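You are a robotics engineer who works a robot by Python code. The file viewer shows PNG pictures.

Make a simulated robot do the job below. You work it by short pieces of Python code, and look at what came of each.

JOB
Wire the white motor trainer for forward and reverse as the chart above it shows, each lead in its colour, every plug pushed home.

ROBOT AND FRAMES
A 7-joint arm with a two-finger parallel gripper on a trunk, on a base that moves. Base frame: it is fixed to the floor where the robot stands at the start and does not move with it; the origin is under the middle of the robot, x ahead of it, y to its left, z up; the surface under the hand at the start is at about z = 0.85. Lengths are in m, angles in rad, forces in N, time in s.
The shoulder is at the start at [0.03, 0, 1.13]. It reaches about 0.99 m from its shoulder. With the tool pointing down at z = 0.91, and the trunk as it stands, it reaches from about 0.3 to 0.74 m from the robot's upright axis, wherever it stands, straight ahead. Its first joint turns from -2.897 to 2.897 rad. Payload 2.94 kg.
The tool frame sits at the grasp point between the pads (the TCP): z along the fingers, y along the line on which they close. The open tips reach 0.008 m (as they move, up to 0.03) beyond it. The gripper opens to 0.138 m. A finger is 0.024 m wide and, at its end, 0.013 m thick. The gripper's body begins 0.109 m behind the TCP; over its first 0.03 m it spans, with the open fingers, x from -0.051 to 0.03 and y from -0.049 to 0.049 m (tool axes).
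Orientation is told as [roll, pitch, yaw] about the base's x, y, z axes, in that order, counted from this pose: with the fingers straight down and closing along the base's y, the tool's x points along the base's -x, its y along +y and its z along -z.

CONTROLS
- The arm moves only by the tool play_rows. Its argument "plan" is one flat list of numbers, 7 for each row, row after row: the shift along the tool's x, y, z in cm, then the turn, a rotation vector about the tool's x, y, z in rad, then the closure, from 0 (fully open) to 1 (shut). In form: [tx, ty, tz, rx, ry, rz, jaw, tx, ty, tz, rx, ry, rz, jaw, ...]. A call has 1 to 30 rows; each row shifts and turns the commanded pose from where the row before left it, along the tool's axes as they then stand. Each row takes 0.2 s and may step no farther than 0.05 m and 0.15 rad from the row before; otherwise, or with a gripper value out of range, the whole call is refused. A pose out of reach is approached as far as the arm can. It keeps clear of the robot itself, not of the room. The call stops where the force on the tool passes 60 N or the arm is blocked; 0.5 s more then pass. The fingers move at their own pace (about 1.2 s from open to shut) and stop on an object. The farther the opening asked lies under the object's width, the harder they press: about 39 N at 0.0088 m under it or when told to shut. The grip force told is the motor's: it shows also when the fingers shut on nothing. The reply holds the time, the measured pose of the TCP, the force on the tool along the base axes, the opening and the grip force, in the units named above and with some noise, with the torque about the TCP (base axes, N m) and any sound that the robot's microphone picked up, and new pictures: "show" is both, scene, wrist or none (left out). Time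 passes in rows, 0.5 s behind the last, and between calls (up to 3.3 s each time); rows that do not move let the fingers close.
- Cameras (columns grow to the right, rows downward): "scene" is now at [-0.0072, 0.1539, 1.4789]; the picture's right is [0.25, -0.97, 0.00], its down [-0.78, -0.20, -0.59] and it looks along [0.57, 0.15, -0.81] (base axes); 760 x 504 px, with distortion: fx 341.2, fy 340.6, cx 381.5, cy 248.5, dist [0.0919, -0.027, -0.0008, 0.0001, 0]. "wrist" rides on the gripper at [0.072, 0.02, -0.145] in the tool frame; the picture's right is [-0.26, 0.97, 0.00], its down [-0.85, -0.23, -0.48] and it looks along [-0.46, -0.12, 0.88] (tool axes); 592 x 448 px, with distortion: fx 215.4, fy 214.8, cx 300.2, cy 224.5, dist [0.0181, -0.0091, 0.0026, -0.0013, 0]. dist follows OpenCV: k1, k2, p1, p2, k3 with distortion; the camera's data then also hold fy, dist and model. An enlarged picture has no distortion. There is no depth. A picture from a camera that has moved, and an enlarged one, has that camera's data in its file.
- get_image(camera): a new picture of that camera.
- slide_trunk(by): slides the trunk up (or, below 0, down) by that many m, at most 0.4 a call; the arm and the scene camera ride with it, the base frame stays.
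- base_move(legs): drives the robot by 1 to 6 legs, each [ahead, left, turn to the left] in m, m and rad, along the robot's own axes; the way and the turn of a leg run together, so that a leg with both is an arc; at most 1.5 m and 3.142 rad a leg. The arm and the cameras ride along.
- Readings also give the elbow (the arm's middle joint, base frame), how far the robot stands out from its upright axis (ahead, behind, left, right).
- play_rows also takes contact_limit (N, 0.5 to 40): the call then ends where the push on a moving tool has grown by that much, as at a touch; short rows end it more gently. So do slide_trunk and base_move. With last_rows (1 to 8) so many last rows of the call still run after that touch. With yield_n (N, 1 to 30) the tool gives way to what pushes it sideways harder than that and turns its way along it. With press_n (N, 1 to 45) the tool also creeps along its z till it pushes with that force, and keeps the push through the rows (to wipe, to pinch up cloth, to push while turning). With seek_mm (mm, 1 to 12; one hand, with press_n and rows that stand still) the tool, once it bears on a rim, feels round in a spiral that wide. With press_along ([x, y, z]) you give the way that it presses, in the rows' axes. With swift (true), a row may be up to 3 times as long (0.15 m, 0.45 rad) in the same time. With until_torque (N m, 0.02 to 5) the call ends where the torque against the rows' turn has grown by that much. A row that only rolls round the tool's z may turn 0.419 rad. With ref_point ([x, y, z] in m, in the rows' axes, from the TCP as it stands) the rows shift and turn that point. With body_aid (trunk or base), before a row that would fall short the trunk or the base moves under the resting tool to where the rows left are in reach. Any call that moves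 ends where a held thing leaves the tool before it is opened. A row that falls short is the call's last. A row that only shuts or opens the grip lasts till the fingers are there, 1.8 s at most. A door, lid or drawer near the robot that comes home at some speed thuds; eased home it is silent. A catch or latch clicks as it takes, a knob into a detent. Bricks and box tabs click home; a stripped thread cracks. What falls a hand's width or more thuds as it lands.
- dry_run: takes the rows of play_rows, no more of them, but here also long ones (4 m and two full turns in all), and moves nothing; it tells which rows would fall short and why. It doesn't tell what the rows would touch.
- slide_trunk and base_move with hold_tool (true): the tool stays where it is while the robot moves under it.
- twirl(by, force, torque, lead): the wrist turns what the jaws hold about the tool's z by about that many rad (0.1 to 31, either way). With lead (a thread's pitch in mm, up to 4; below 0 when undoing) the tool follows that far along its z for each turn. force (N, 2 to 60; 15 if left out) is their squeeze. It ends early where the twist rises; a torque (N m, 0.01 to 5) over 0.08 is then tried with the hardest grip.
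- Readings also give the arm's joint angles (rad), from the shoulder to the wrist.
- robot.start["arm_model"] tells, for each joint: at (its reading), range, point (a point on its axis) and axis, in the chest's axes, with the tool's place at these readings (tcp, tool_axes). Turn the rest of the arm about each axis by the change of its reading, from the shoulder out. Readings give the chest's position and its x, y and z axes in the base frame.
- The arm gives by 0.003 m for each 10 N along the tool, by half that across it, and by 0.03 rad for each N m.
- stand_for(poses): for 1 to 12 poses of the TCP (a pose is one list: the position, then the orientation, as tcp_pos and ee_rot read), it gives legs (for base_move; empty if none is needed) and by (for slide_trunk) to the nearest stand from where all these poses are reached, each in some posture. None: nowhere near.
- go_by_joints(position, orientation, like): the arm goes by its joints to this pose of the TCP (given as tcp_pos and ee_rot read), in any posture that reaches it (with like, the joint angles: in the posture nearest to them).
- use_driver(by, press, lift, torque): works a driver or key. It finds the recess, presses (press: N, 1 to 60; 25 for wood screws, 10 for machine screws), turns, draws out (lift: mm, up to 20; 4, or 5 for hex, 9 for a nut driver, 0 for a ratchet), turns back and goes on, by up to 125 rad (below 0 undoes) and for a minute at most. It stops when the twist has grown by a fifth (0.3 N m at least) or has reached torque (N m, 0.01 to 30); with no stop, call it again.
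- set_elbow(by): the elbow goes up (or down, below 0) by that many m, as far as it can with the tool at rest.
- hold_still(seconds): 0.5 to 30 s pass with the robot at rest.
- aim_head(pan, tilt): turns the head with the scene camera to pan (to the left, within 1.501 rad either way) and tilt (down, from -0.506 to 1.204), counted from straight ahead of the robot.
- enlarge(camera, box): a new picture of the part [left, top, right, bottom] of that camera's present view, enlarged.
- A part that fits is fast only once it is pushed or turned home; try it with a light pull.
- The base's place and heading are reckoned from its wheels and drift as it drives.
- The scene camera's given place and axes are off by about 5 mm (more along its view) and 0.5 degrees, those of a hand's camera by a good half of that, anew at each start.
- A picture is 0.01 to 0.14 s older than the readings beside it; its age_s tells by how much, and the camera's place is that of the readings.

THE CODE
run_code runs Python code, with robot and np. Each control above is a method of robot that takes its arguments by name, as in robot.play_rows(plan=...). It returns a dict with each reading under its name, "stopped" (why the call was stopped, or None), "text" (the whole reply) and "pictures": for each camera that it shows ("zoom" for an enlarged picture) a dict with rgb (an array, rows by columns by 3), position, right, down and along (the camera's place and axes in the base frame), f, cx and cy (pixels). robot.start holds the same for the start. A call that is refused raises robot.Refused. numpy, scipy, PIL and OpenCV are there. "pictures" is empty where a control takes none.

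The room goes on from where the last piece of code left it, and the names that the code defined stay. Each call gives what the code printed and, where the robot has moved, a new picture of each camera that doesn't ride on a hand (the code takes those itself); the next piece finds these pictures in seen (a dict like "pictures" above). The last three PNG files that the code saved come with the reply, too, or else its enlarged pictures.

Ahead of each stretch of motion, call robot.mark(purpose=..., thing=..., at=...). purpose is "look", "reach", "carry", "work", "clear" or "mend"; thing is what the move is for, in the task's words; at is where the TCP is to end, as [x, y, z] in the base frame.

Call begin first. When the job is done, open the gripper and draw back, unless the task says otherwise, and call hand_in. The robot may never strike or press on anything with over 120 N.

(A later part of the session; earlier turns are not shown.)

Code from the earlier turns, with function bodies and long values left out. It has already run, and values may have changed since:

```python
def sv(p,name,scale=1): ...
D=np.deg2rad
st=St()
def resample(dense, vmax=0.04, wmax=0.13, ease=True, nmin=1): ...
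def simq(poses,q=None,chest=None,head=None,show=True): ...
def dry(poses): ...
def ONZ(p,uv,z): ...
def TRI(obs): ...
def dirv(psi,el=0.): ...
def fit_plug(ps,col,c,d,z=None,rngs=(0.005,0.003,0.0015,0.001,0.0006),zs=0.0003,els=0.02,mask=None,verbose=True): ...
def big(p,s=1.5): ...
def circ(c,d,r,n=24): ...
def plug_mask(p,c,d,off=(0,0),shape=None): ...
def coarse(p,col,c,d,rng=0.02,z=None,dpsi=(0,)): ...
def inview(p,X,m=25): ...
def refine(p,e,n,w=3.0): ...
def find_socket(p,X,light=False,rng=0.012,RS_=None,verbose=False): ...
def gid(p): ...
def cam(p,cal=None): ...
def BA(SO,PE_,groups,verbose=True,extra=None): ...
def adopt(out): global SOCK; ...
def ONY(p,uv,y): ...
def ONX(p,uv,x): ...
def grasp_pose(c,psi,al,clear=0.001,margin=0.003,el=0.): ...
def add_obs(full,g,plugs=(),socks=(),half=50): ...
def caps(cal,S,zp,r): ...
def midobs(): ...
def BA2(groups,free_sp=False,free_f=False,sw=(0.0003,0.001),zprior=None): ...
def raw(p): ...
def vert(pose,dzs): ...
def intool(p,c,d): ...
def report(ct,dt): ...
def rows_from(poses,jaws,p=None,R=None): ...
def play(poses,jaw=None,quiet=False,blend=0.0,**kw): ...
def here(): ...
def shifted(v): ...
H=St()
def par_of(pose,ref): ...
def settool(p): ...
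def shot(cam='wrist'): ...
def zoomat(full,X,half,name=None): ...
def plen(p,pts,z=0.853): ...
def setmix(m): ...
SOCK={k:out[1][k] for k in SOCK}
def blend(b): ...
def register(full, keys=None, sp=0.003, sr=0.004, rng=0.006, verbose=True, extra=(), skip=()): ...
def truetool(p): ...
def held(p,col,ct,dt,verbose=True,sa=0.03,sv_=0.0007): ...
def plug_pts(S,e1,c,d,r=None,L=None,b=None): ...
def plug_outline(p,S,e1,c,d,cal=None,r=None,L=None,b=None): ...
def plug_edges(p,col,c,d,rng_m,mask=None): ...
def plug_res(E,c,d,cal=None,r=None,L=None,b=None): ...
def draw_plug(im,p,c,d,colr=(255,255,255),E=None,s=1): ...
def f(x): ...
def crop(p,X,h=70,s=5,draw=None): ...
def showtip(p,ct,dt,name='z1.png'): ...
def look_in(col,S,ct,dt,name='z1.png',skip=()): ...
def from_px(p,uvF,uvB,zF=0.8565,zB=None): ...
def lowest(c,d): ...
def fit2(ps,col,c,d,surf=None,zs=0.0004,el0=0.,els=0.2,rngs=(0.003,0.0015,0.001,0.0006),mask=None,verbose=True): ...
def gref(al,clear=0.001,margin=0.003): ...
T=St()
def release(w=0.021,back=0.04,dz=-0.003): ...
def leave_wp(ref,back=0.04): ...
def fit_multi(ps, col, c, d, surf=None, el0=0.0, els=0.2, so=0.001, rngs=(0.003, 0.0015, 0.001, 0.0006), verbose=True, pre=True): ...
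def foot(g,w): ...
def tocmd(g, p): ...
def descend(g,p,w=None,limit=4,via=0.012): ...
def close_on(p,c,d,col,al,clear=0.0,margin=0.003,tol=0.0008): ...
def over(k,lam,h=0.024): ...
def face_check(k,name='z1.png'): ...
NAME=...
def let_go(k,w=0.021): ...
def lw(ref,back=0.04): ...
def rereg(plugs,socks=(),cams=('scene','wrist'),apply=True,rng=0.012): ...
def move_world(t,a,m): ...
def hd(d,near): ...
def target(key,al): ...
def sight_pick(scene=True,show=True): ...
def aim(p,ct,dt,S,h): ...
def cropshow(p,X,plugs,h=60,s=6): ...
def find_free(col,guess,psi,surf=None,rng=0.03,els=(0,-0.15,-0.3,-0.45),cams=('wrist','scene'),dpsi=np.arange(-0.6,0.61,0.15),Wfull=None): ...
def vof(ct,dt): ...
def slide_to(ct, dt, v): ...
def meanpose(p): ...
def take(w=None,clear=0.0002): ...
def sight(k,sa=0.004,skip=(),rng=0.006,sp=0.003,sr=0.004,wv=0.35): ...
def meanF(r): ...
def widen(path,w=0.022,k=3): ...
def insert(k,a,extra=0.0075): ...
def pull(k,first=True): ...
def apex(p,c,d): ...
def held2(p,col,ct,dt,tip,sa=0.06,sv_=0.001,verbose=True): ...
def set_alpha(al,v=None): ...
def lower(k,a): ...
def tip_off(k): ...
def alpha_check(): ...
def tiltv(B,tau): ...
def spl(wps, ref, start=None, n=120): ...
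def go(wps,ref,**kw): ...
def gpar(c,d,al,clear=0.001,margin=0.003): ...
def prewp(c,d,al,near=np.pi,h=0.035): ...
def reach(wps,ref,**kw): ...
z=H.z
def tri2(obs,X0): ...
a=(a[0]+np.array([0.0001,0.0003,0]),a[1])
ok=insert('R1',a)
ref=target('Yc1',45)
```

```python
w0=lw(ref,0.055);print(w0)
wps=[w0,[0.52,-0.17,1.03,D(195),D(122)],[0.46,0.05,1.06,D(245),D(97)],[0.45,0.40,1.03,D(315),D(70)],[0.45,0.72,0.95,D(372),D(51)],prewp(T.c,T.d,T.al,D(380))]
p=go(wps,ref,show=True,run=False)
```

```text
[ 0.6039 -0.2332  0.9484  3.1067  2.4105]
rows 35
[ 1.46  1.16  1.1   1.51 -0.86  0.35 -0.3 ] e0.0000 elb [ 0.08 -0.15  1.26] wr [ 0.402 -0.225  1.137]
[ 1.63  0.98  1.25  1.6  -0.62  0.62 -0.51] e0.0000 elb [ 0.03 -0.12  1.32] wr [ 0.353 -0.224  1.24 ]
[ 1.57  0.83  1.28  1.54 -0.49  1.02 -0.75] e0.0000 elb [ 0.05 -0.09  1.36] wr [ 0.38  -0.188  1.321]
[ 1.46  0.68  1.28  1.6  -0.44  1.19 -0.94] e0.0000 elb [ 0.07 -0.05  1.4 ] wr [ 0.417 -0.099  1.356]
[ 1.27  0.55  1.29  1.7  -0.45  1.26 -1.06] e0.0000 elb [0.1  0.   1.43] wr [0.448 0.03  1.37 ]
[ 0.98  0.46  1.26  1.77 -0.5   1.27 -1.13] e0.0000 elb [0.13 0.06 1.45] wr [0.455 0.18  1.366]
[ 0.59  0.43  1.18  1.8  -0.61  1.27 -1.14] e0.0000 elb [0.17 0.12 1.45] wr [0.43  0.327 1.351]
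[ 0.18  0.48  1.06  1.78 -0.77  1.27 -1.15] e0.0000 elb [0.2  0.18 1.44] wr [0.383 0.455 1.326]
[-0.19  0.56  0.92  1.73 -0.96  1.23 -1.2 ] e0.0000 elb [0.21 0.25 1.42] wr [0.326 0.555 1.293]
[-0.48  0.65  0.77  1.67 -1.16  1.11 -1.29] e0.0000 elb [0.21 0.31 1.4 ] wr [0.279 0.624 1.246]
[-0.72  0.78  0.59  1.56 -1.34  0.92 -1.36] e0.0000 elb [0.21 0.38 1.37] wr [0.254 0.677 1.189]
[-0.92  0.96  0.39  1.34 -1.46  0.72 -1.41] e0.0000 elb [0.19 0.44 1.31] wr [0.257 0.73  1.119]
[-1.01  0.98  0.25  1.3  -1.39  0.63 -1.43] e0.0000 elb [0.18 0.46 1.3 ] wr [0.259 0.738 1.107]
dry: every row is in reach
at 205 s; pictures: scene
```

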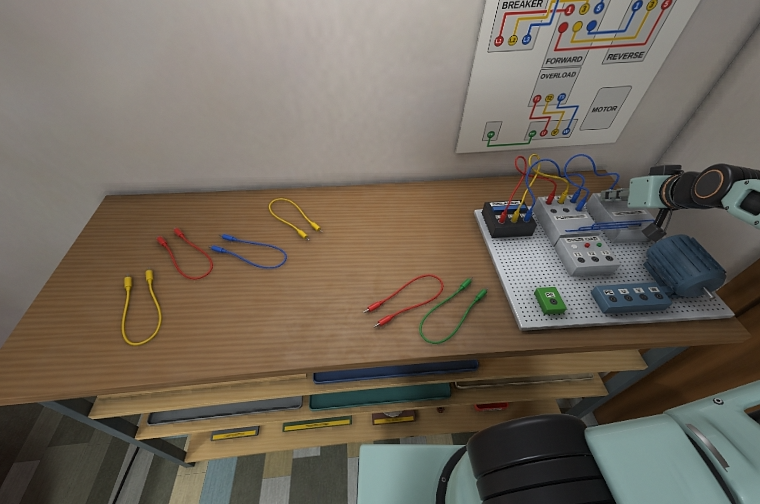

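```python
def reach(wps,ref,w=0.022,k=3,show=False,vmax=0.038,wmax=0.14,run=True):
    path=resample(spl(wps,ref),vmax=vmax,wmax=wmax);print('rows',len(path))
    if show: simq(path[::3]+path[-1:])
    r=dry(path)
    if run and r['text'].startswith('every row is in reach'):
        r=play(path,widen(path,w,k))
        if not r['stopped']: st.tilt=st.tilt_end.copy()
        return r
let_go('R1',0.021)
robot.mark(purpose='reach',thing='yellow lead plug',at=list(T.c+[-0.03,-0.015,0.03]))
wps=[lw(ref,0.055),[0.52,-0.17,1.02,D(197),D(122)],[0.46,0.07,1.04,D(247),D(97)],[0.45,0.40,1.01,D(312),D(70)],[0.45,0.72,0.94,D(372),D(51)],prewp(T.c,T.d,T.al,D(380))]
r=reach(wps,ref,vmax=0.046,wmax=0.147)
```

```text
rows 31
dry: every row is in reach
t 212.4 stop: None | p [0.4259, 0.8031, 0.9225] rpy [-0.004, 0.769, -2.717] F [-0.8, 0.3, 0.0] M [0.01, -0.03, -0.01] w 0.0216 gf 0.0 q [-0.576, 1.216, 1.056, 1.37, -1.93, 1.117, -1.454]
   > joints allow a turn about the tool's z of: [5.061, -1.571]
t 213.2 stop: None | p [0.4322, 0.8218, 0.9147] rpy [0.005, 0.782, -2.682] F [0.2, 1.1, -0.8] M [-0.01, -0.01, 0.0] w 0.0216 gf 0.1 q [-0.609, 1.264, 1.054, 1.299, -1.962, 1.1, -1.494]
   > joints allow a turn about the tool's z of: [5.061, -1.571]
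   err [ 1.4 -1.9 -0.3] [-0.0051  0.0024 -0.0062]
at 213 s; pictures: scene
```

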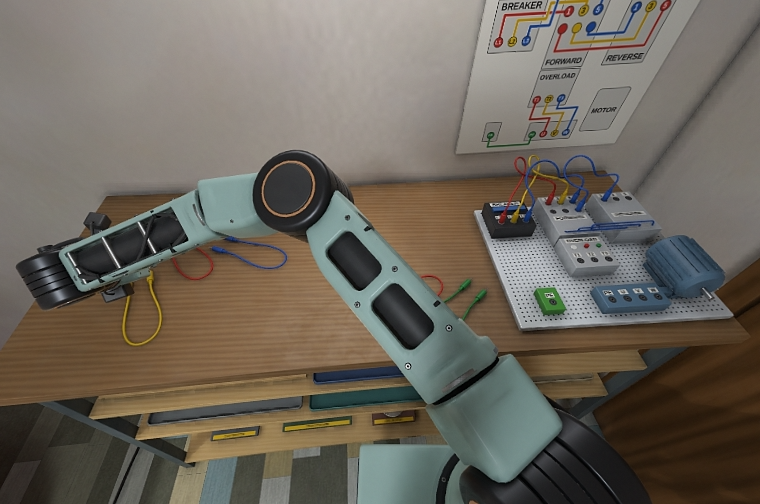

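```python
sight_pick(scene=False)
S=shot('scene');zoomat(S,SOCK['F5b']+[0,0.0,0.03],90,'s.png')
print(T.c1,T.d1)
```

```text
coarse [-0.7  3.2  0. ] 0.82
plug [0.4587 0.8408 0.8569] psi 26.6 el 0.0 low 0.8508 [(48, 0.32)] off [[0.0, -0.0, 1.6]]
[0.4587 0.8408 0.8585] [0.894  0.448  0.0005]
at 213 s; pictures: z1.png, w.png, s.png
```

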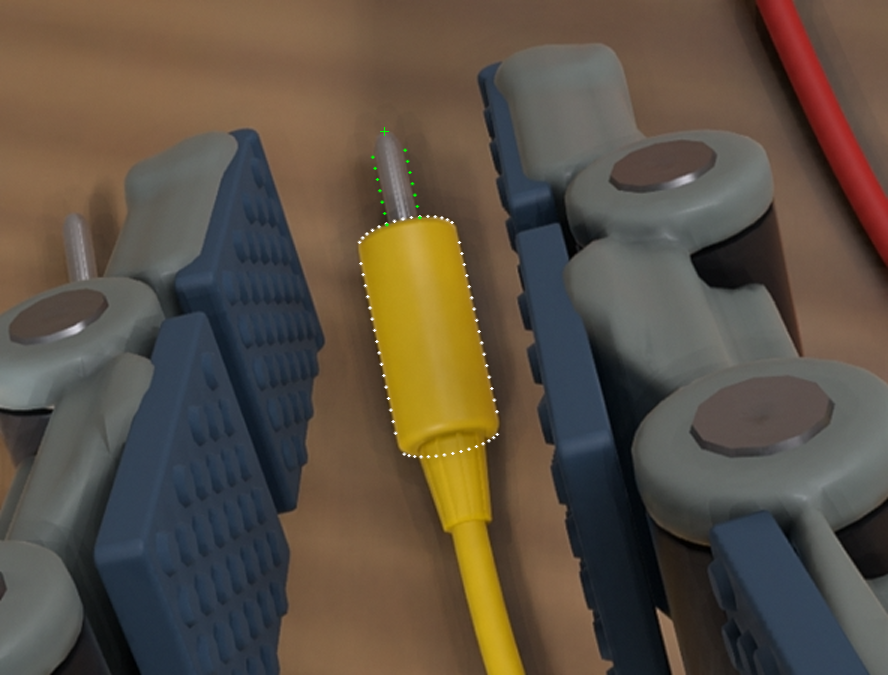

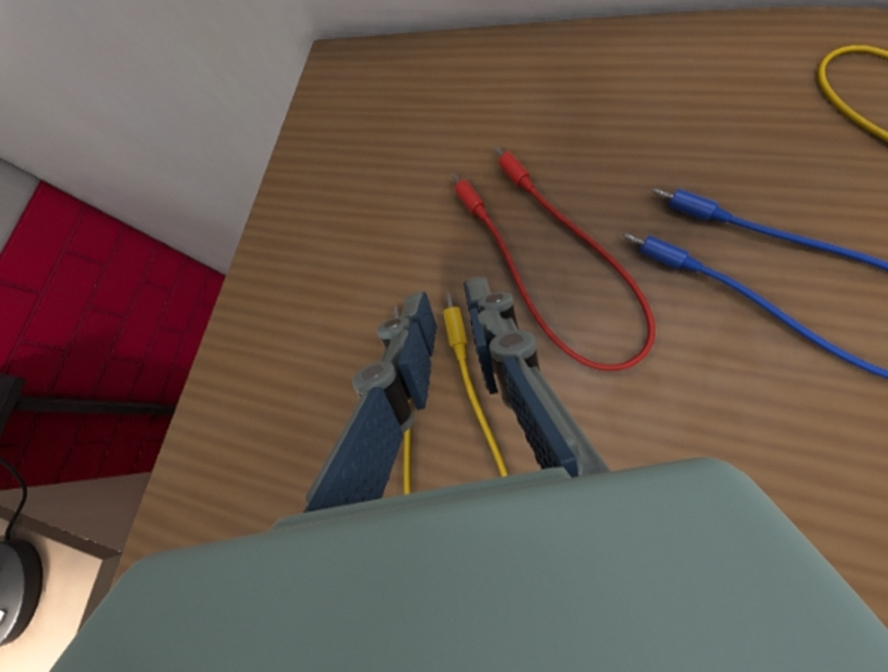

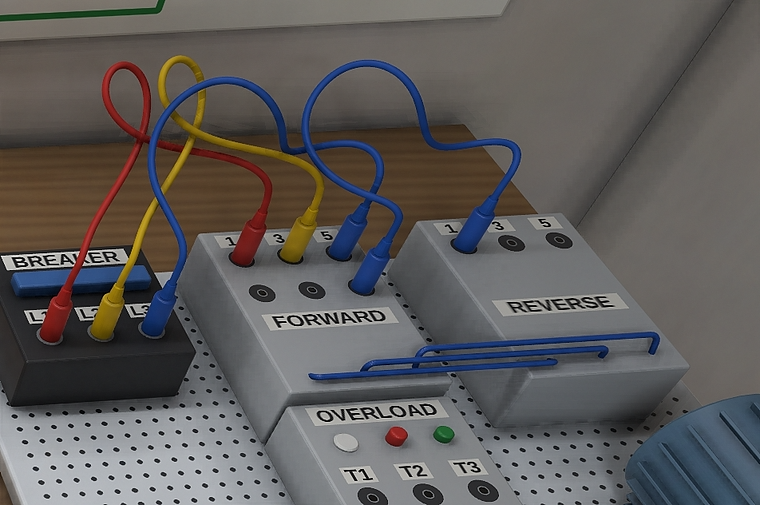

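```python
robot.mark(purpose='reach',thing='yellow lead plug',at=list(T.c1+[-0.025,-0.012,0.023]))
if take(): alpha_check()
```

```text
t 215.9 stop: None | p [0.4291, 0.8243, 0.8801] rpy [0.002, 0.784, -2.673] F [-0.6, -0.7, -0.3] M [-0.01, 0.01, -0.03] w 0.0216 gf 0.0 q [-0.637, 1.311, 1.009, 1.274, -1.998, 1.061, -1.456]
   > joints allow a turn about the tool's z of: [4.887, -1.571]
   err [ 0.2 -2.8 -1.4] [-0.0039  0.0026 -0.0018]
plug [0.4579 0.8399 0.8572] psi 26.7 el 0.1 low 0.8512 [(48, 0.55)]
tool c [ 5.9215  1.3102 38.37  ] alpha 45.1 dy 0.000 | axis over C1 6.0 face past C2 2.3
trim [-0.  -1.5  0.2]
t 216.8 stop: None | p [0.4286, 0.8241, 0.8804] rpy [0.002, 0.784, -2.673] F [-0.4, -0.3, 0.5] M [0.0, 0.01, 0.01] w 0.0119 gf 38.7 q [-0.625, 1.316, 1.03, 1.285, -2.014, 1.075, -1.459]
   > joints allow a turn about the tool's z of: [4.887, -1.571]
   err [-0.3 -1.5 -1.4] [-0.0039  0.0026 -0.0018]
held n 24 moved [-0.41 -0.57 -0.28] tool c [ 5.8604 -0.5699 38.7298] alpha 45.1 dy -0.025 | axis over C1 5.7 face past C2 2.5
held n 24 moved [-0.01 -0.    0.03] tool c [ 5.8505 -0.5737 38.7562] alpha 45.1 dy -0.025 | axis over C1 5.7 face past C2 2.5
v by size 5.7 by height 4.6 -> 5.1
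apex 13.9 grad 0.85 alpha 45.1 -> 45.7
at 217 s; pictures: scene, z1.png
```

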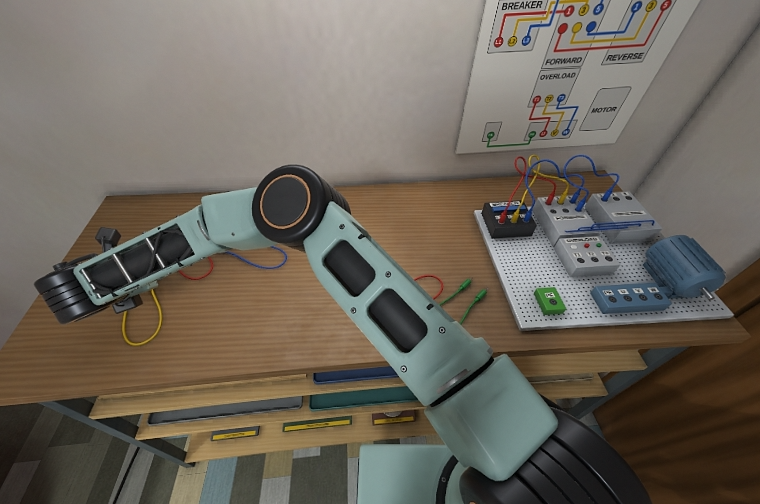

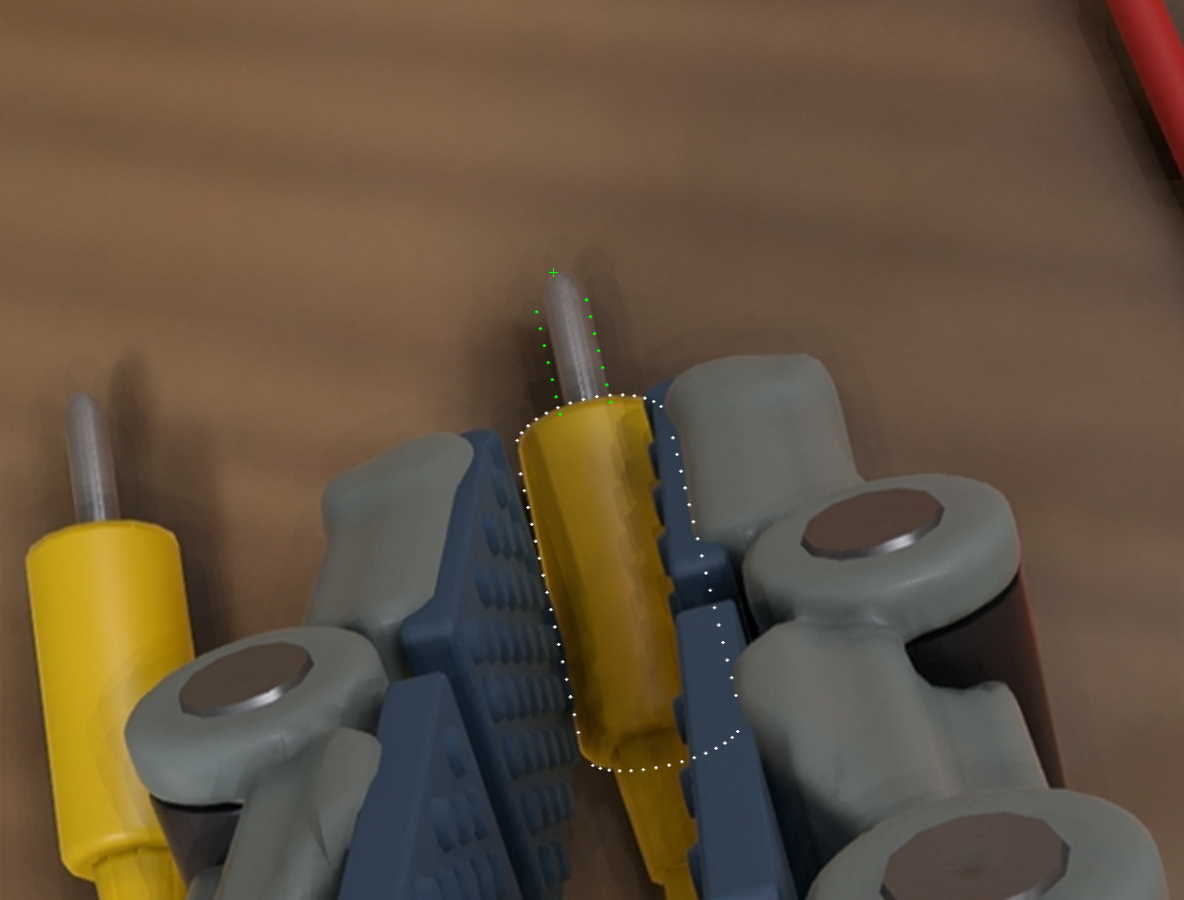

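```python
blend(0.4);E_=np.pi/2+H.al
def backdir(path,step=3):
    for p,R in path[::step]+path[-1:]:
        b=-R@H.dt;print(np.round(p+R@H.ct,3),'B %.0f tilt %.0f'%(np.degrees(np.arctan2(b[1],b[0]))%360,np.degrees(np.arccos(b[2]))),'tool z',np.round(R[:,2],2))
wps=[[0.452,0.835,0.895,D(385),D(48)],[0.44,0.78,1.04,D(365),D(62)],[0.44,0.64,1.165,D(325),D(82),*tiltv(140,3)],[0.47,0.38,1.195,D(255),D(112),*tiltv(140,25)],[0.515,0.15,1.195,D(195),D(131),*tiltv(125,39)],[0.52,0.065,1.185,D(180),E_,*tiltv(120,40)]]
p=go(wps,H.ct,show=True,run=False,vmax=0.04,wmax=0.147);backdir(p)
```

```text
rows 29
[-0.72  1.16  0.81  1.27 -1.76  0.95 -1.45] e0.0000 elb [0.25 0.42 1.25] wr [0.258 0.742 1.101]
[-0.8   0.97  0.75  1.07 -1.23  1.16 -1.71] e0.0000 elb [0.22 0.42 1.31] wr [0.271 0.762 1.246]
[-0.89  0.94  0.63  0.63 -0.87  1.57 -1.8 ] e0.0000 elb [0.19 0.43 1.32] wr [0.319 0.757 1.378]
[-0.87  0.94  0.49  0.34 -0.65  1.89 -1.66] e0.0000 elb [0.2  0.43 1.32] wr [0.376 0.697 1.461]
[-0.58  0.62  0.48  0.85 -0.4   1.71 -1.27] e0.0000 elb [0.2  0.32 1.4 ] wr [0.41  0.595 1.487]
[-0.36  0.29  0.39  1.32 -0.22  1.39 -1.04] e0.0000 elb [0.13 0.24 1.47] wr [0.393 0.475 1.496]
[-0.24 -0.02  0.25  1.72 -0.11  1.04 -0.89] e0.0000 elb [0.04 0.2  1.49] wr [0.347 0.362 1.48 ]
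[-0.17 -0.23  0.14  2.03 -0.16  0.69 -0.64] e0.0000 elb [-0.04  0.18  1.49] wr [0.296 0.28  1.441]
[ 0.18 -0.36  0.3   2.31 -0.44  0.25 -0.17] e0.0000 elb [-0.08  0.21  1.48] wr [0.256 0.232 1.375]
[ 1.06 -0.47  0.84  2.52 -0.29 -0.3  -0.03] e0.0000 elb [-0.03  0.32  1.46] wr [0.243 0.177 1.296]
[ 1.13 -0.45  0.88  2.53 -0.2  -0.36 -0.1 ] e0.0000 elb [-0.02  0.32  1.46] wr [0.244 0.168 1.286]
dry: every row is in reach
[0.454 0.838 0.879] B 207 tilt 89 tool z [ 0.62  0.3  -0.73]
[0.442 0.805 0.99 ] B 195 tilt 79 tool z [ 0.53  0.13 -0.83]
[0.44  0.742 1.091] B 175 tilt 67 tool z [ 0.37 -0.05 -0.93]
[0.44  0.659 1.159] B 152 tilt 58 tool z [ 0.19 -0.12 -0.98]
[0.444 0.57  1.179] B 130 tilt 52 tool z [ 0.1  -0.07 -0.99]
[0.455 0.479 1.19 ] B 115 tilt 47 tool z [ 0.19  0.03 -0.98]
[0.469 0.387 1.195] B 109 tilt 42 tool z [ 0.39  0.1  -0.91]
[0.487 0.295 1.195] B 108 tilt 37 tool z [ 0.62  0.06 -0.78]
[0.508 0.201 1.195] B 115 tilt 37 tool z [ 0.82 -0.09 -0.57]
[0.519 0.084 1.188] B 119 tilt 41 tool z [ 0.9  -0.29 -0.33]
[0.52  0.065 1.185] B 119 tilt 41 tool z [ 0.89 -0.32 -0.31]
at 217 s; pictures: scene
```

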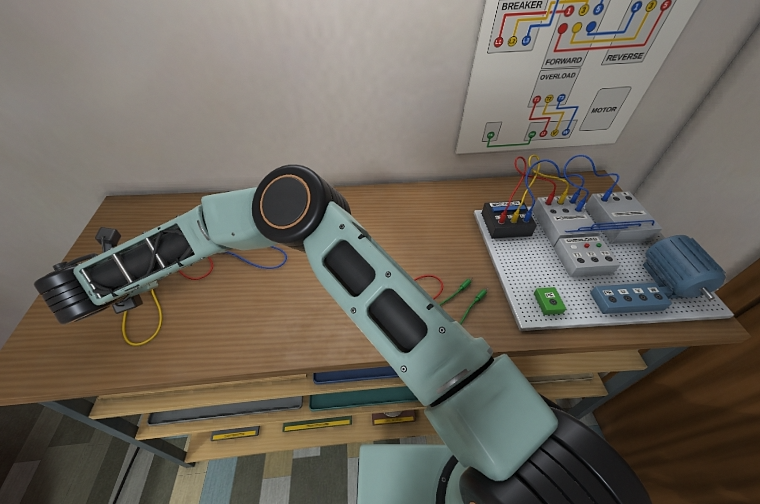

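```python
robot.mark(purpose='carry',thing='yellow lead to FORWARD 3 (near row)',at=list(SOCK['F3b']+[-0.03,0,0.05]))
wps=[[0.45,0.833,0.895,D(385),D(48)],[0.425,0.765,1.035,D(365),D(61)],[0.415,0.61,1.16,D(322),D(82),*tiltv(140,3)],[0.46,0.37,1.19,D(255),D(112),*tiltv(140,23)],[0.52,0.15,1.19,D(198),D(131),*tiltv(126,35)],[0.53,0.06,1.185,D(184),E_,*tiltv(122,36)]]
r=go(wps,H.ct,vmax=0.039,wmax=0.147)
```

```text
rows 29
dry: every row is in reach
t 223.2 stop: None | p [0.4984, 0.0746, 1.2029] rpy [-0.947, -0.872, 0.793] F [-0.6, 0.3, 0.4] M [0.0, -0.01, -0.02] w 0.0119 gf 38.7 q [2.021, 0.569, 2.147, 2.457, -2.082, 0.682, 1.276]
   > joints allow a turn about the tool's z of: [2.618, -4.712]
   err [ 1.   1.7 -0.9] [-0.0037  0.0017 -0.0014]
at 223 s; pictures: scene
```

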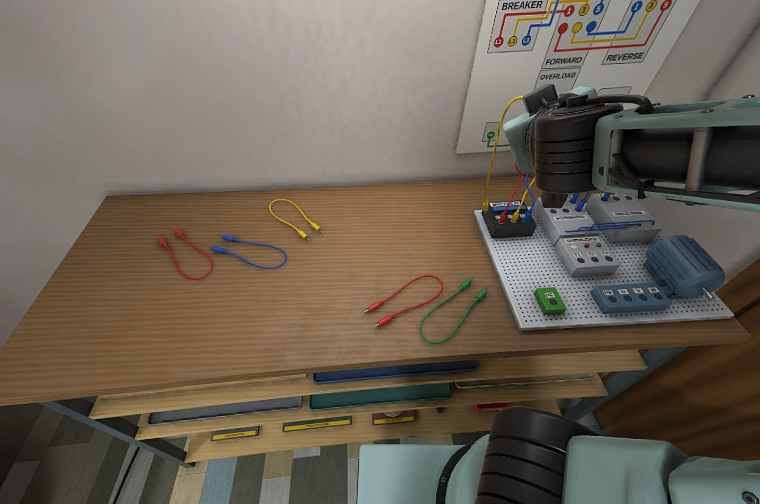

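```python
S=shot('scene');zs=zoomat(S,np.array([505.,160.]),80,'s.png');W=shot();sv(W,'w.png',1.5)
print([np.round(ONZ(S,np.array([485.,213.]),zz),3) for zz in (0.88,0.9,0.92,0.94)])
```

```text
[array([0.627, 0.051, 0.88 ]), array([0.606, 0.06 , 0.9  ]), array([0.584, 0.069, 0.92 ]), array([0.563, 0.077, 0.94 ])]
at 227 s; pictures: s.png, w.png
```

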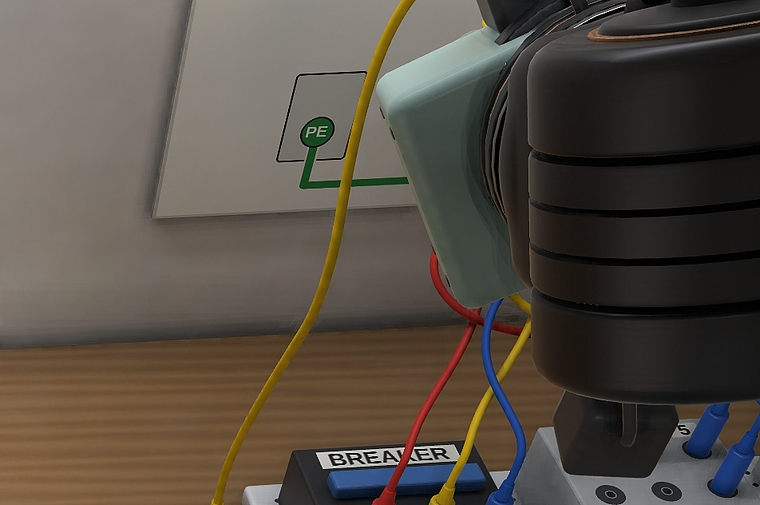

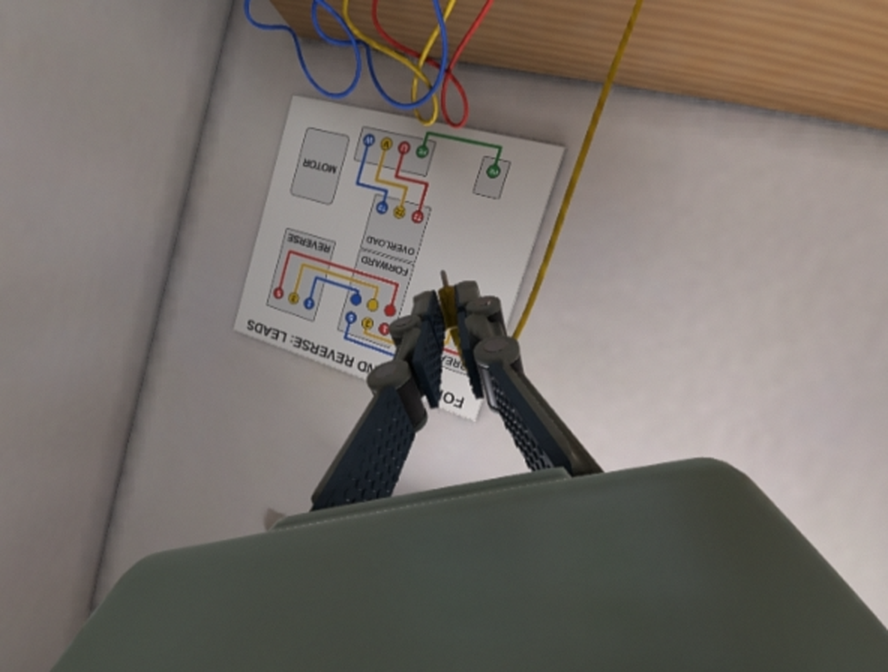

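```python
S=shot('scene');zs=zoomat(S,np.array([490.,190.]),63,'s.png');W=shot();sv(W,'w.png',1.5)
```

```text
at 227 s; pictures: s.png, w.png
```

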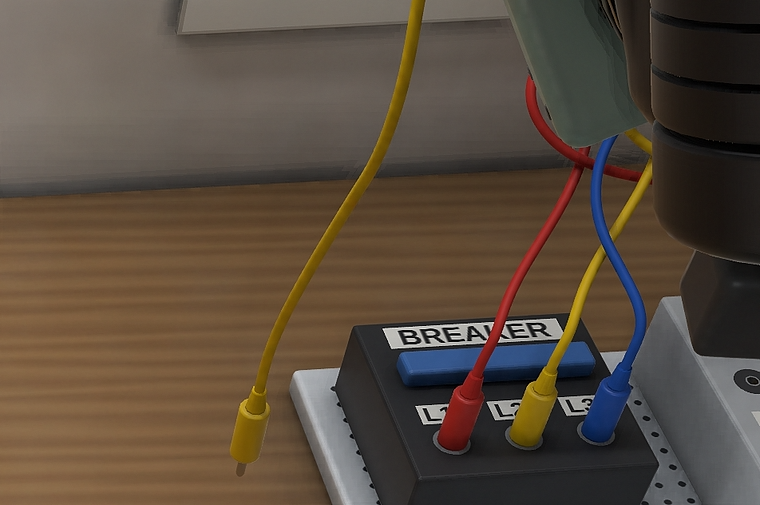

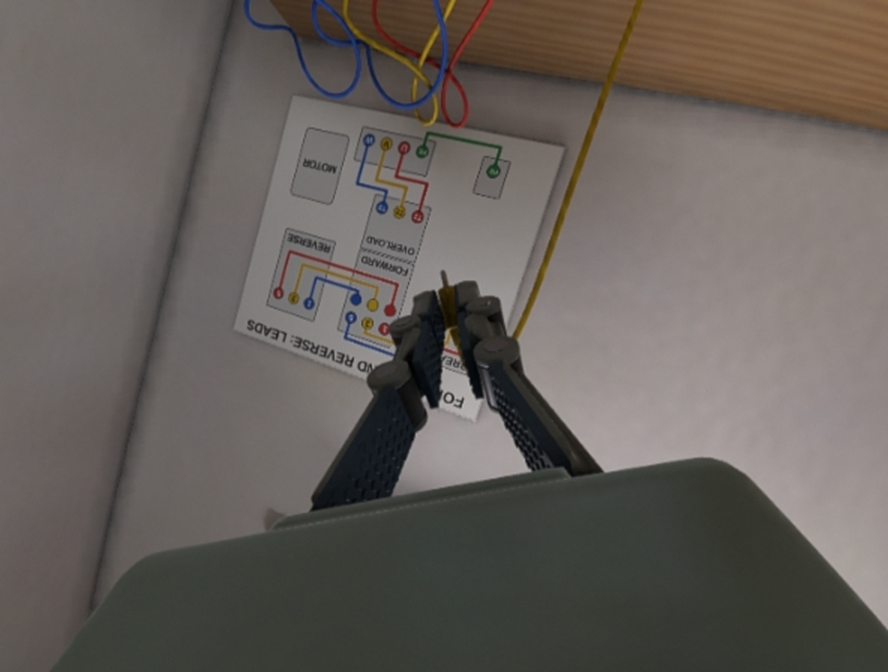

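```python
for zz in (0.88,0.9,0.92,0.94):
    X=ONZ(zs,np.array([240.,477.]),zz);print(np.round(X,3),'depth',round(float((X-zs['position'])@zs['along']),3),'width px',round(0.012*zs['f']/float((X-zs['position'])@zs['along']),1))
# lead points: wrist rays against the scene curve
cur=np.array([[420,0],[410,60],[395,115],[375,165],[345,210],[315,255],[288,305],[270,350],[260,390]],float)
from scipy.interpolate import interp1d
cc=interp1d(np.arange(len(cur)),cur,axis=0,kind='cubic')(np.linspace(0,len(cur)-1,200))
for uw in ([639,2],[610,80],[585,150]):
    uw=np.array(uw)/1.5;best=min(((TRI([(W,uw),(zs,c)])) for c in cc),key=lambda t:t[1][0]);print(np.round(best[0],3),best[1])
```

```text
[0.575 0.109 0.88 ] depth 0.845 width px 29.3
[0.555 0.116 0.9  ] depth 0.817 width px 30.3
[0.535 0.123 0.92 ] depth 0.789 width px 31.3
[0.516 0.13  0.94 ] depth 0.761 width px 32.5
[0.553 0.117 0.987] [0.0001 0.0001]
[0.533 0.113 1.049] [0.0001 0.0001]
[0.518 0.111 1.096] [0. 0.]
at 227 s; pictures: none, as the robot has not moved
```

```python
wps=[[0.498,0.082,1.135,D(183),E_,*tiltv(122,36)],[0.495,0.005,1.05,D(185),E_,*tiltv(115,33)],[0.552,-0.083,0.978,D(194),E_,*tiltv(110,18)],[0.594,-0.124,0.947,D(199),E_,*tiltv(110,4)],over('F3b',199)]
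r=go(wps,H.ct,vmax=0.024)
```

```text
rows 18
dry: would fall short: row 3, 4, 5 (row 3: joint 4 at its end (1 is at the shoulder); short by 0.023 m and 0.0 rad; another posture of the arm reaches the last pose; with body_aid the robot looks for a place from which the rows are in reach)
at 227 s; pictures: scene
```

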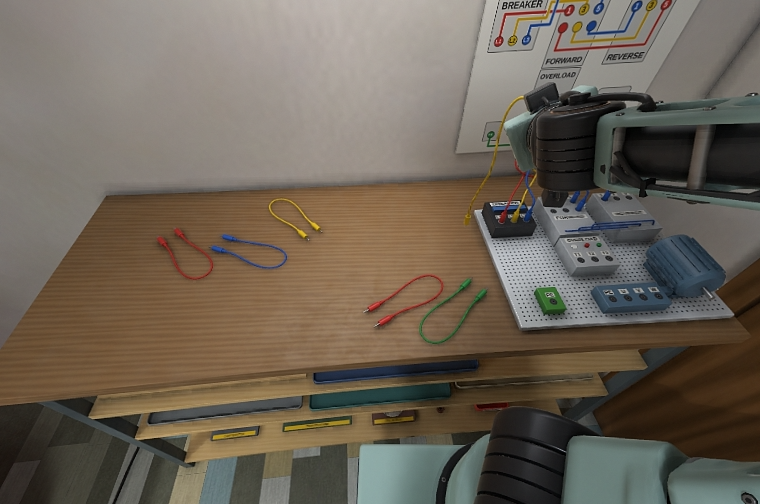

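```python
wps=[[0.502,0.078,1.138,D(186),E_-D(2),*tiltv(118,24)],[0.50,0.003,1.05,D(188),E_-D(2),*tiltv(112,22)],[0.553,-0.083,0.978,D(195),E_,*tiltv(110,14)],[0.594,-0.124,0.947,D(199),E_,*tiltv(110,4)],over('F3b',199)]
r=go(wps,H.ct,vmax=0.024)
```

```text
rows 18
dry: every row is in reach
t 230.9 stop: None | p [0.5814, -0.1402, 0.9627] rpy [0.001, -0.788, 0.328] F [-0.4, -0.3, -0.8] M [-0.01, -0.01, -0.04] w 0.0119 gf 38.7 q [1.056, 0.784, 0.394, 1.588, -2.33, -0.611, 1.36]
   > joints allow a turn about the tool's z of: [1.745, -4.712]
   err [ 0.2 -1.6 -1.8] [ 0.0008 -0.0001 -0.0029]
at 231 s; pictures: scene
```

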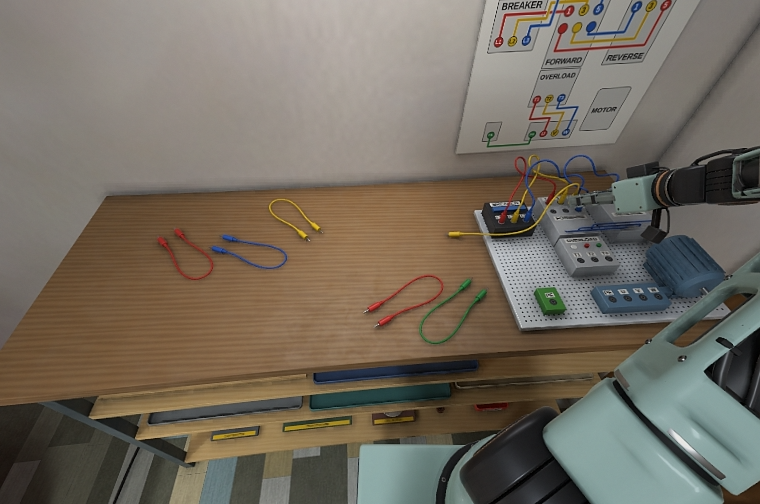

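```python
a=sight('F3b')
S=shot('scene');zoomat(S,np.array([520.,205.]),85,'s.png')
```

```text
reg [-1.1  -1.5  -0.86  0.46 -0.02 -1.12] sd [0.57 0.79 0.39 3.74 2.5  0.77]
    {'F1b': [0.0, 0.0], 'F3b': [-0.0, -0.0], 'R3': [0.0, 0.1], 'R5': [-0.0, -0.0]}
held n 21 moved [-0.35  0.17  1.26] tool c [ 5.2699 -0.4697 40.6616] alpha 45.1 dy -0.017 | axis over C1 3.9 face past C2 3.5
v grasp 5.1 now 3.9; sideways slip 0.31
tip-socket [ 0.96 -3.07  8.09] tilt [0.008 0.003 0.   ]
at 231 s; pictures: z1.png, w.png, s.png
```

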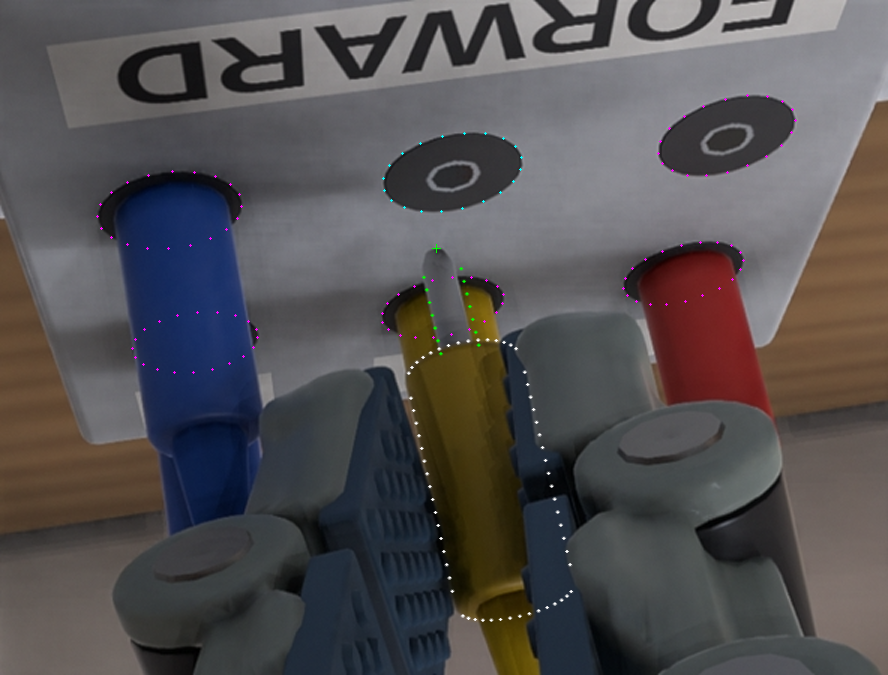

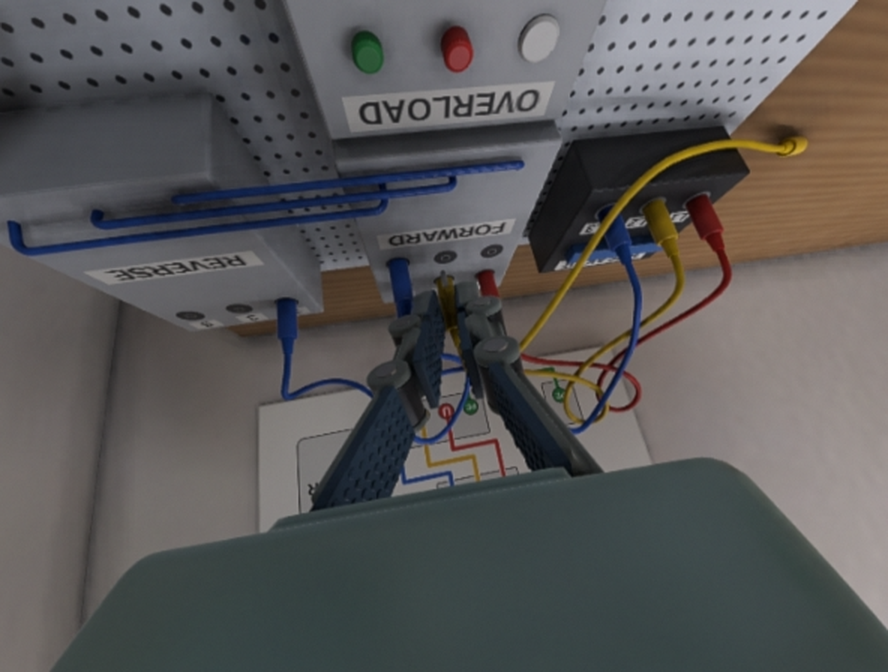

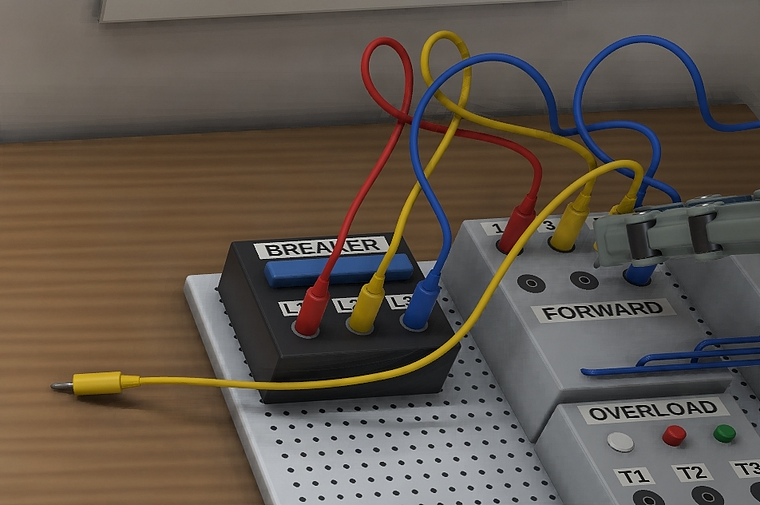

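```python
lower('F3b',a);a=sight('F3b',wv=0.15)
```

```text
t 232.2 stop: None | p [0.5804, -0.1387, 0.9579] rpy [0.008, -0.792, 0.329] F [-0.6, -1.1, 0.6] M [0.02, 0.01, 0.04] w 0.0119 gf 38.5 q [1.058, 0.792, 0.398, 1.59, -2.325, -0.613, 1.346]
   > joints allow a turn about the tool's z of: [1.745, -4.712]
   err [-0.  -2.8 -1.5] [-0.0013 -0.0052  0.0031]
reg [ 0.24 -0.79 -1.42  0.   -0.32 -2.15] sd [0.55 0.78 0.39 3.73 2.49 0.72]
    {'F1b': [0.0, 0.0], 'F3b': [-0.0, -0.1], 'R3': [0.1, 0.1], 'R5': [-0.1, -0.0]}
held n 19 moved [0.13 0.38 0.17] tool c [ 5.7534 -0.2594 39.5759] alpha 45.1 dy -0.015 | axis over C1 5.0 face past C2 3.0
v grasp 5.1 now 5.0; sideways slip 0.44
tip-socket [-0.2   0.65  3.79] tilt [-0.001  0.002  0.   ]
at 232 s; pictures: scene, z1.png, w.png
```

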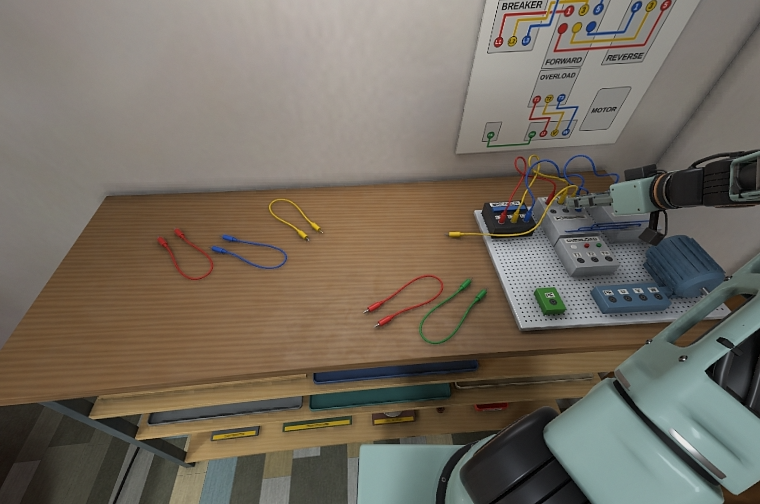

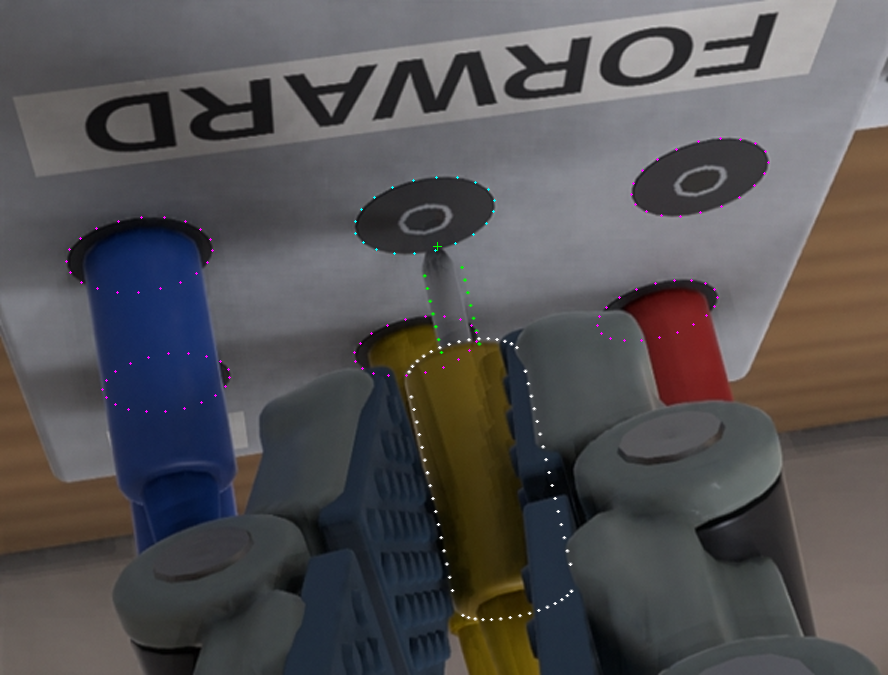

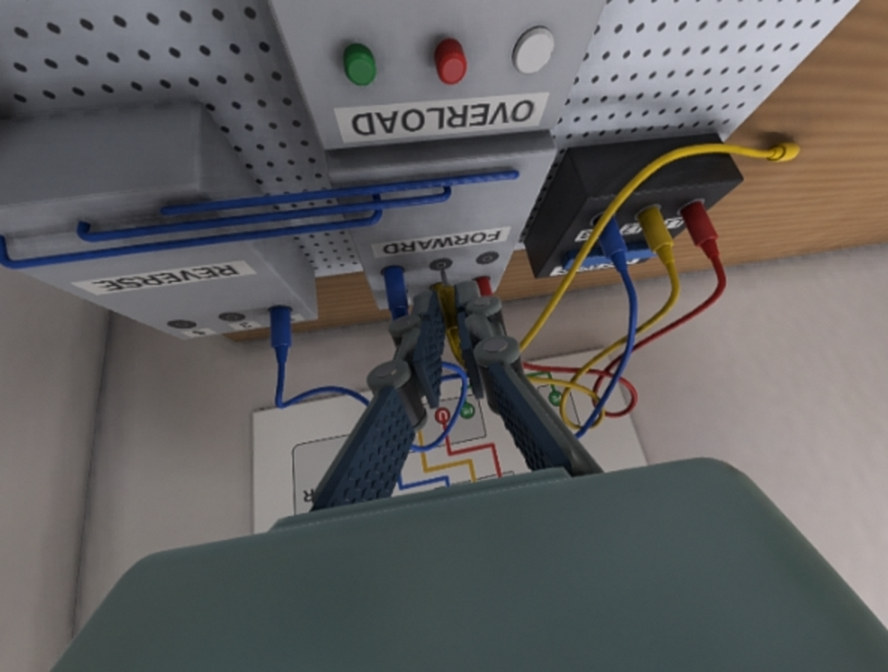

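```python
def pull(k,first=True):
    b=here()
    if first:
        up=max(H.F[2],0)*0.00048+0.0042;a=(b[0]+np.array([0,0,up]),b[1]);r=play([(b[0]+np.array([0,0,up*0.6]),b[1]),a,a,a])
    if not first or meanF(r)[2]>-1.5:
        up=float(np.clip((meanF(r)[2]+3.2)*0.0005,0.001,0.003)) if first else 0.0015
        a=shifted([0,0,up]);r=play([a,a,a])
    e=face_check(k);return e[2]<0.9,meanF(r)
ok=insert('F3b',a);print(ok,H.snap)
if ok or H.snap: print(pull('F3b'))
```

```text
t 233.8 stop: stopped in row 5: the force on the tool changed by as much as was asked; the commanded pose now lies on the row's line, as far along as the tool got | p [0.5813, -0.1385, 0.9521] rpy [0.015, -0.784, 0.318] F [-1.5, 0.1, 0.0] M [0.01, 0.09, 0.01] w 0.0119 gf 39.1 q [1.047, 0.799, 0.387, 1.588, -2.321, -0.606, 1.349]
   > joints allow a turn about the tool's z of: [1.745, -4.712]
   > stopped in row 5: the force on the tool changed by as much as was asked; the commanded pose now lies on the row's line, as far along as the tool got
   err [0. 0. 0.] [0. 0. 0.]
held n 21 moved [ 0.02 -0.06 -0.01] tool c [ 5.7864 -0.3174 39.5417] alpha 45.2 dy -0.016 | axis over C1 5.1 face past C2 3.0
face-socket [-0.21  0.41 11.55]
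False True
t 234.7 stop: None | p [0.5803, -0.1387, 0.9609] rpy [0.014, -0.784, 0.319] F [-0.5, -0.4, -0.2] M [0.02, 0.0, 0.04] w 0.0119 gf 38.6 q [1.044, 0.782, 0.382, 1.588, -2.32, -0.618, 1.361]
   > mean force: [0.1, 0.26, -0.38]
   > joints allow a turn about the tool's z of: [1.745, -4.712]
   err [-1.  -0.2 -0.1] [-0.0007 -0.0002  0.0003]
t 235.4 stop: None | p [0.5816, -0.138, 0.9624] rpy [0.014, -0.784, 0.319] F [0.1, 0.2, 0.2] M [-0.01, -0.03, 0.01] w 0.0119 gf 39.2 q [1.044, 0.778, 0.38, 1.588, -2.32, -0.621, 1.363]
   > mean force: [-0.06, -0.33, 0.16]
   > joints allow a turn about the tool's z of: [1.745, -4.712]
   err [ 0.3  0.5 -0. ] [-0.0007 -0.0002  0.0003]
held n 19 moved [ 0.22  0.22 -0.93] tool c [ 5.9869 -0.0398 38.6172] alpha 45.5 dy -0.008 | axis over C1 5.8 face past C2 2.5
face-socket [-0.51  0.44 22.99]
(np.False_, array([-0.06, -0.33,  0.16]))
at 235 s; pictures: scene, z1.png
```

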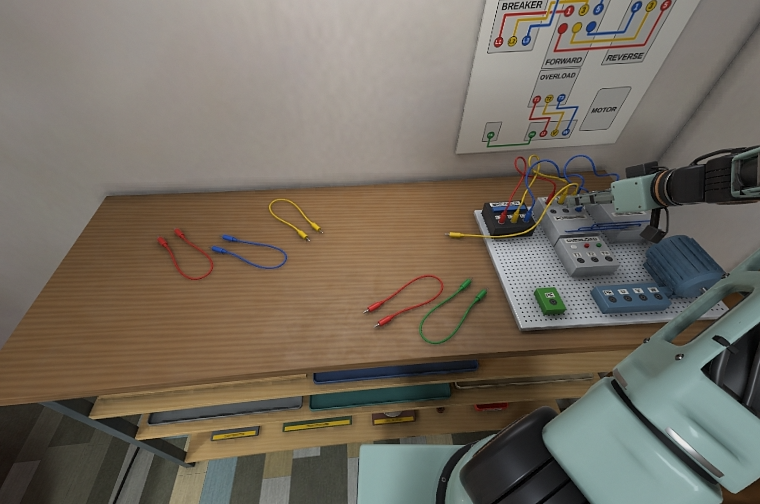

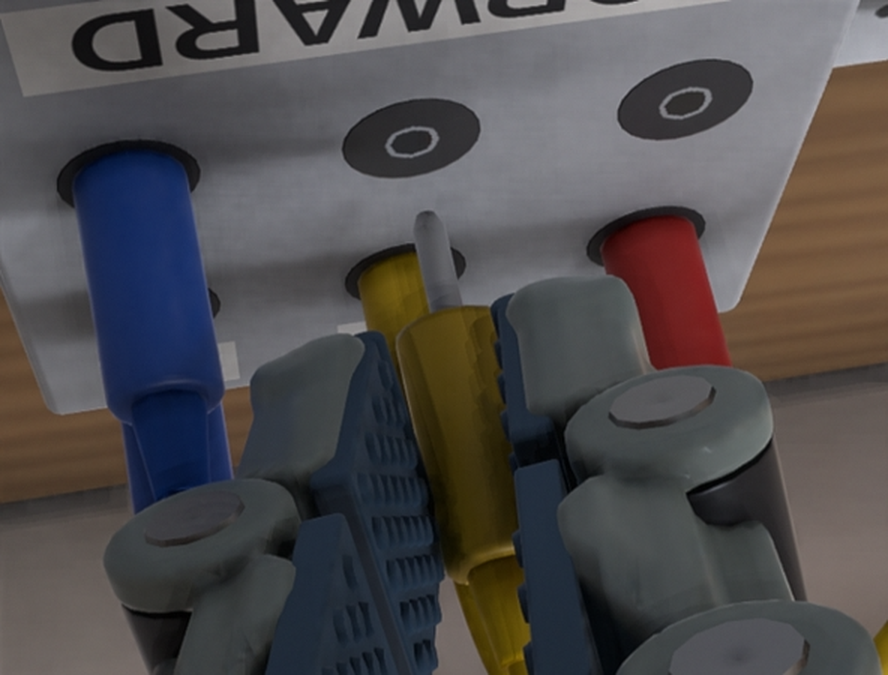

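```python
def insert(k,a,extra=0.0075):
    H.snap=False
    robot.mark(purpose='work',thing='push the plug home in '+NAME[k],at=list(a[0]-[0,0,0.016]))
    h=st.cp[2]-a[0][2]+0.002   # present height of the tip
    hs=[x for x in (0.006,0.0035,0.0015) if x<h-0.0008] or [h]
    path=[(a[0]+np.array([0,0,x-0.002]),a[1]) for x in hs+[-0.0005,-0.002,-0.004,-0.006]]
    r=play(path,contact_limit=6.5)
    if r['stopped']:
        e=face_check(k)
        if e[2]>12.2 or np.hypot(e[0],e[1])>1.6 and e[2]>10.5: return False
        tot=e[2]*1e-3+extra
    else: tot=0.008+extra
    fw=st.cR[:,2].copy();fw[2]=0;fw/=np.linalg.norm(fw);b=here()
    path=[(b[0]+np.array([0,0,-t])+fw*max(0,t-0.006)*0.1,b[1]) for t in np.linspace(0,tot,8)[1:]]
    r=play(path,contact_limit=26);H.snap='snap' in r['text'];H.F=np.array(r['ft_force'])
    e=face_check(k);H.e=e
    return H.snap and e[2]<0.9
a=sight('F3b',wv=0.15)
```

```text
reg [ 0.41 -0.69 -0.8   0.35  1.43 -1.23] sd [0.57 0.79 0.41 3.73 2.53 0.77]
    {'F1b': [0.1, -0.0], 'F3b': [-0.1, -0.0], 'R3': [0.1, 0.1], 'R5': [-0.0, -0.0]}
held n 22 moved [ 3.09  1.64 -8.46] tool c [ 8.7134  0.9934 30.9402] alpha 45.2 dy -0.009 | axis over C1 13.2 face past C2 -1.0
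v grasp 5.1 now 13.2; sideways slip 0.76
tip-socket [-1.12  0.45  9.23] tilt [-0.002 -0.005 -0.   ]
at 235 s; pictures: z1.png, w.png
```

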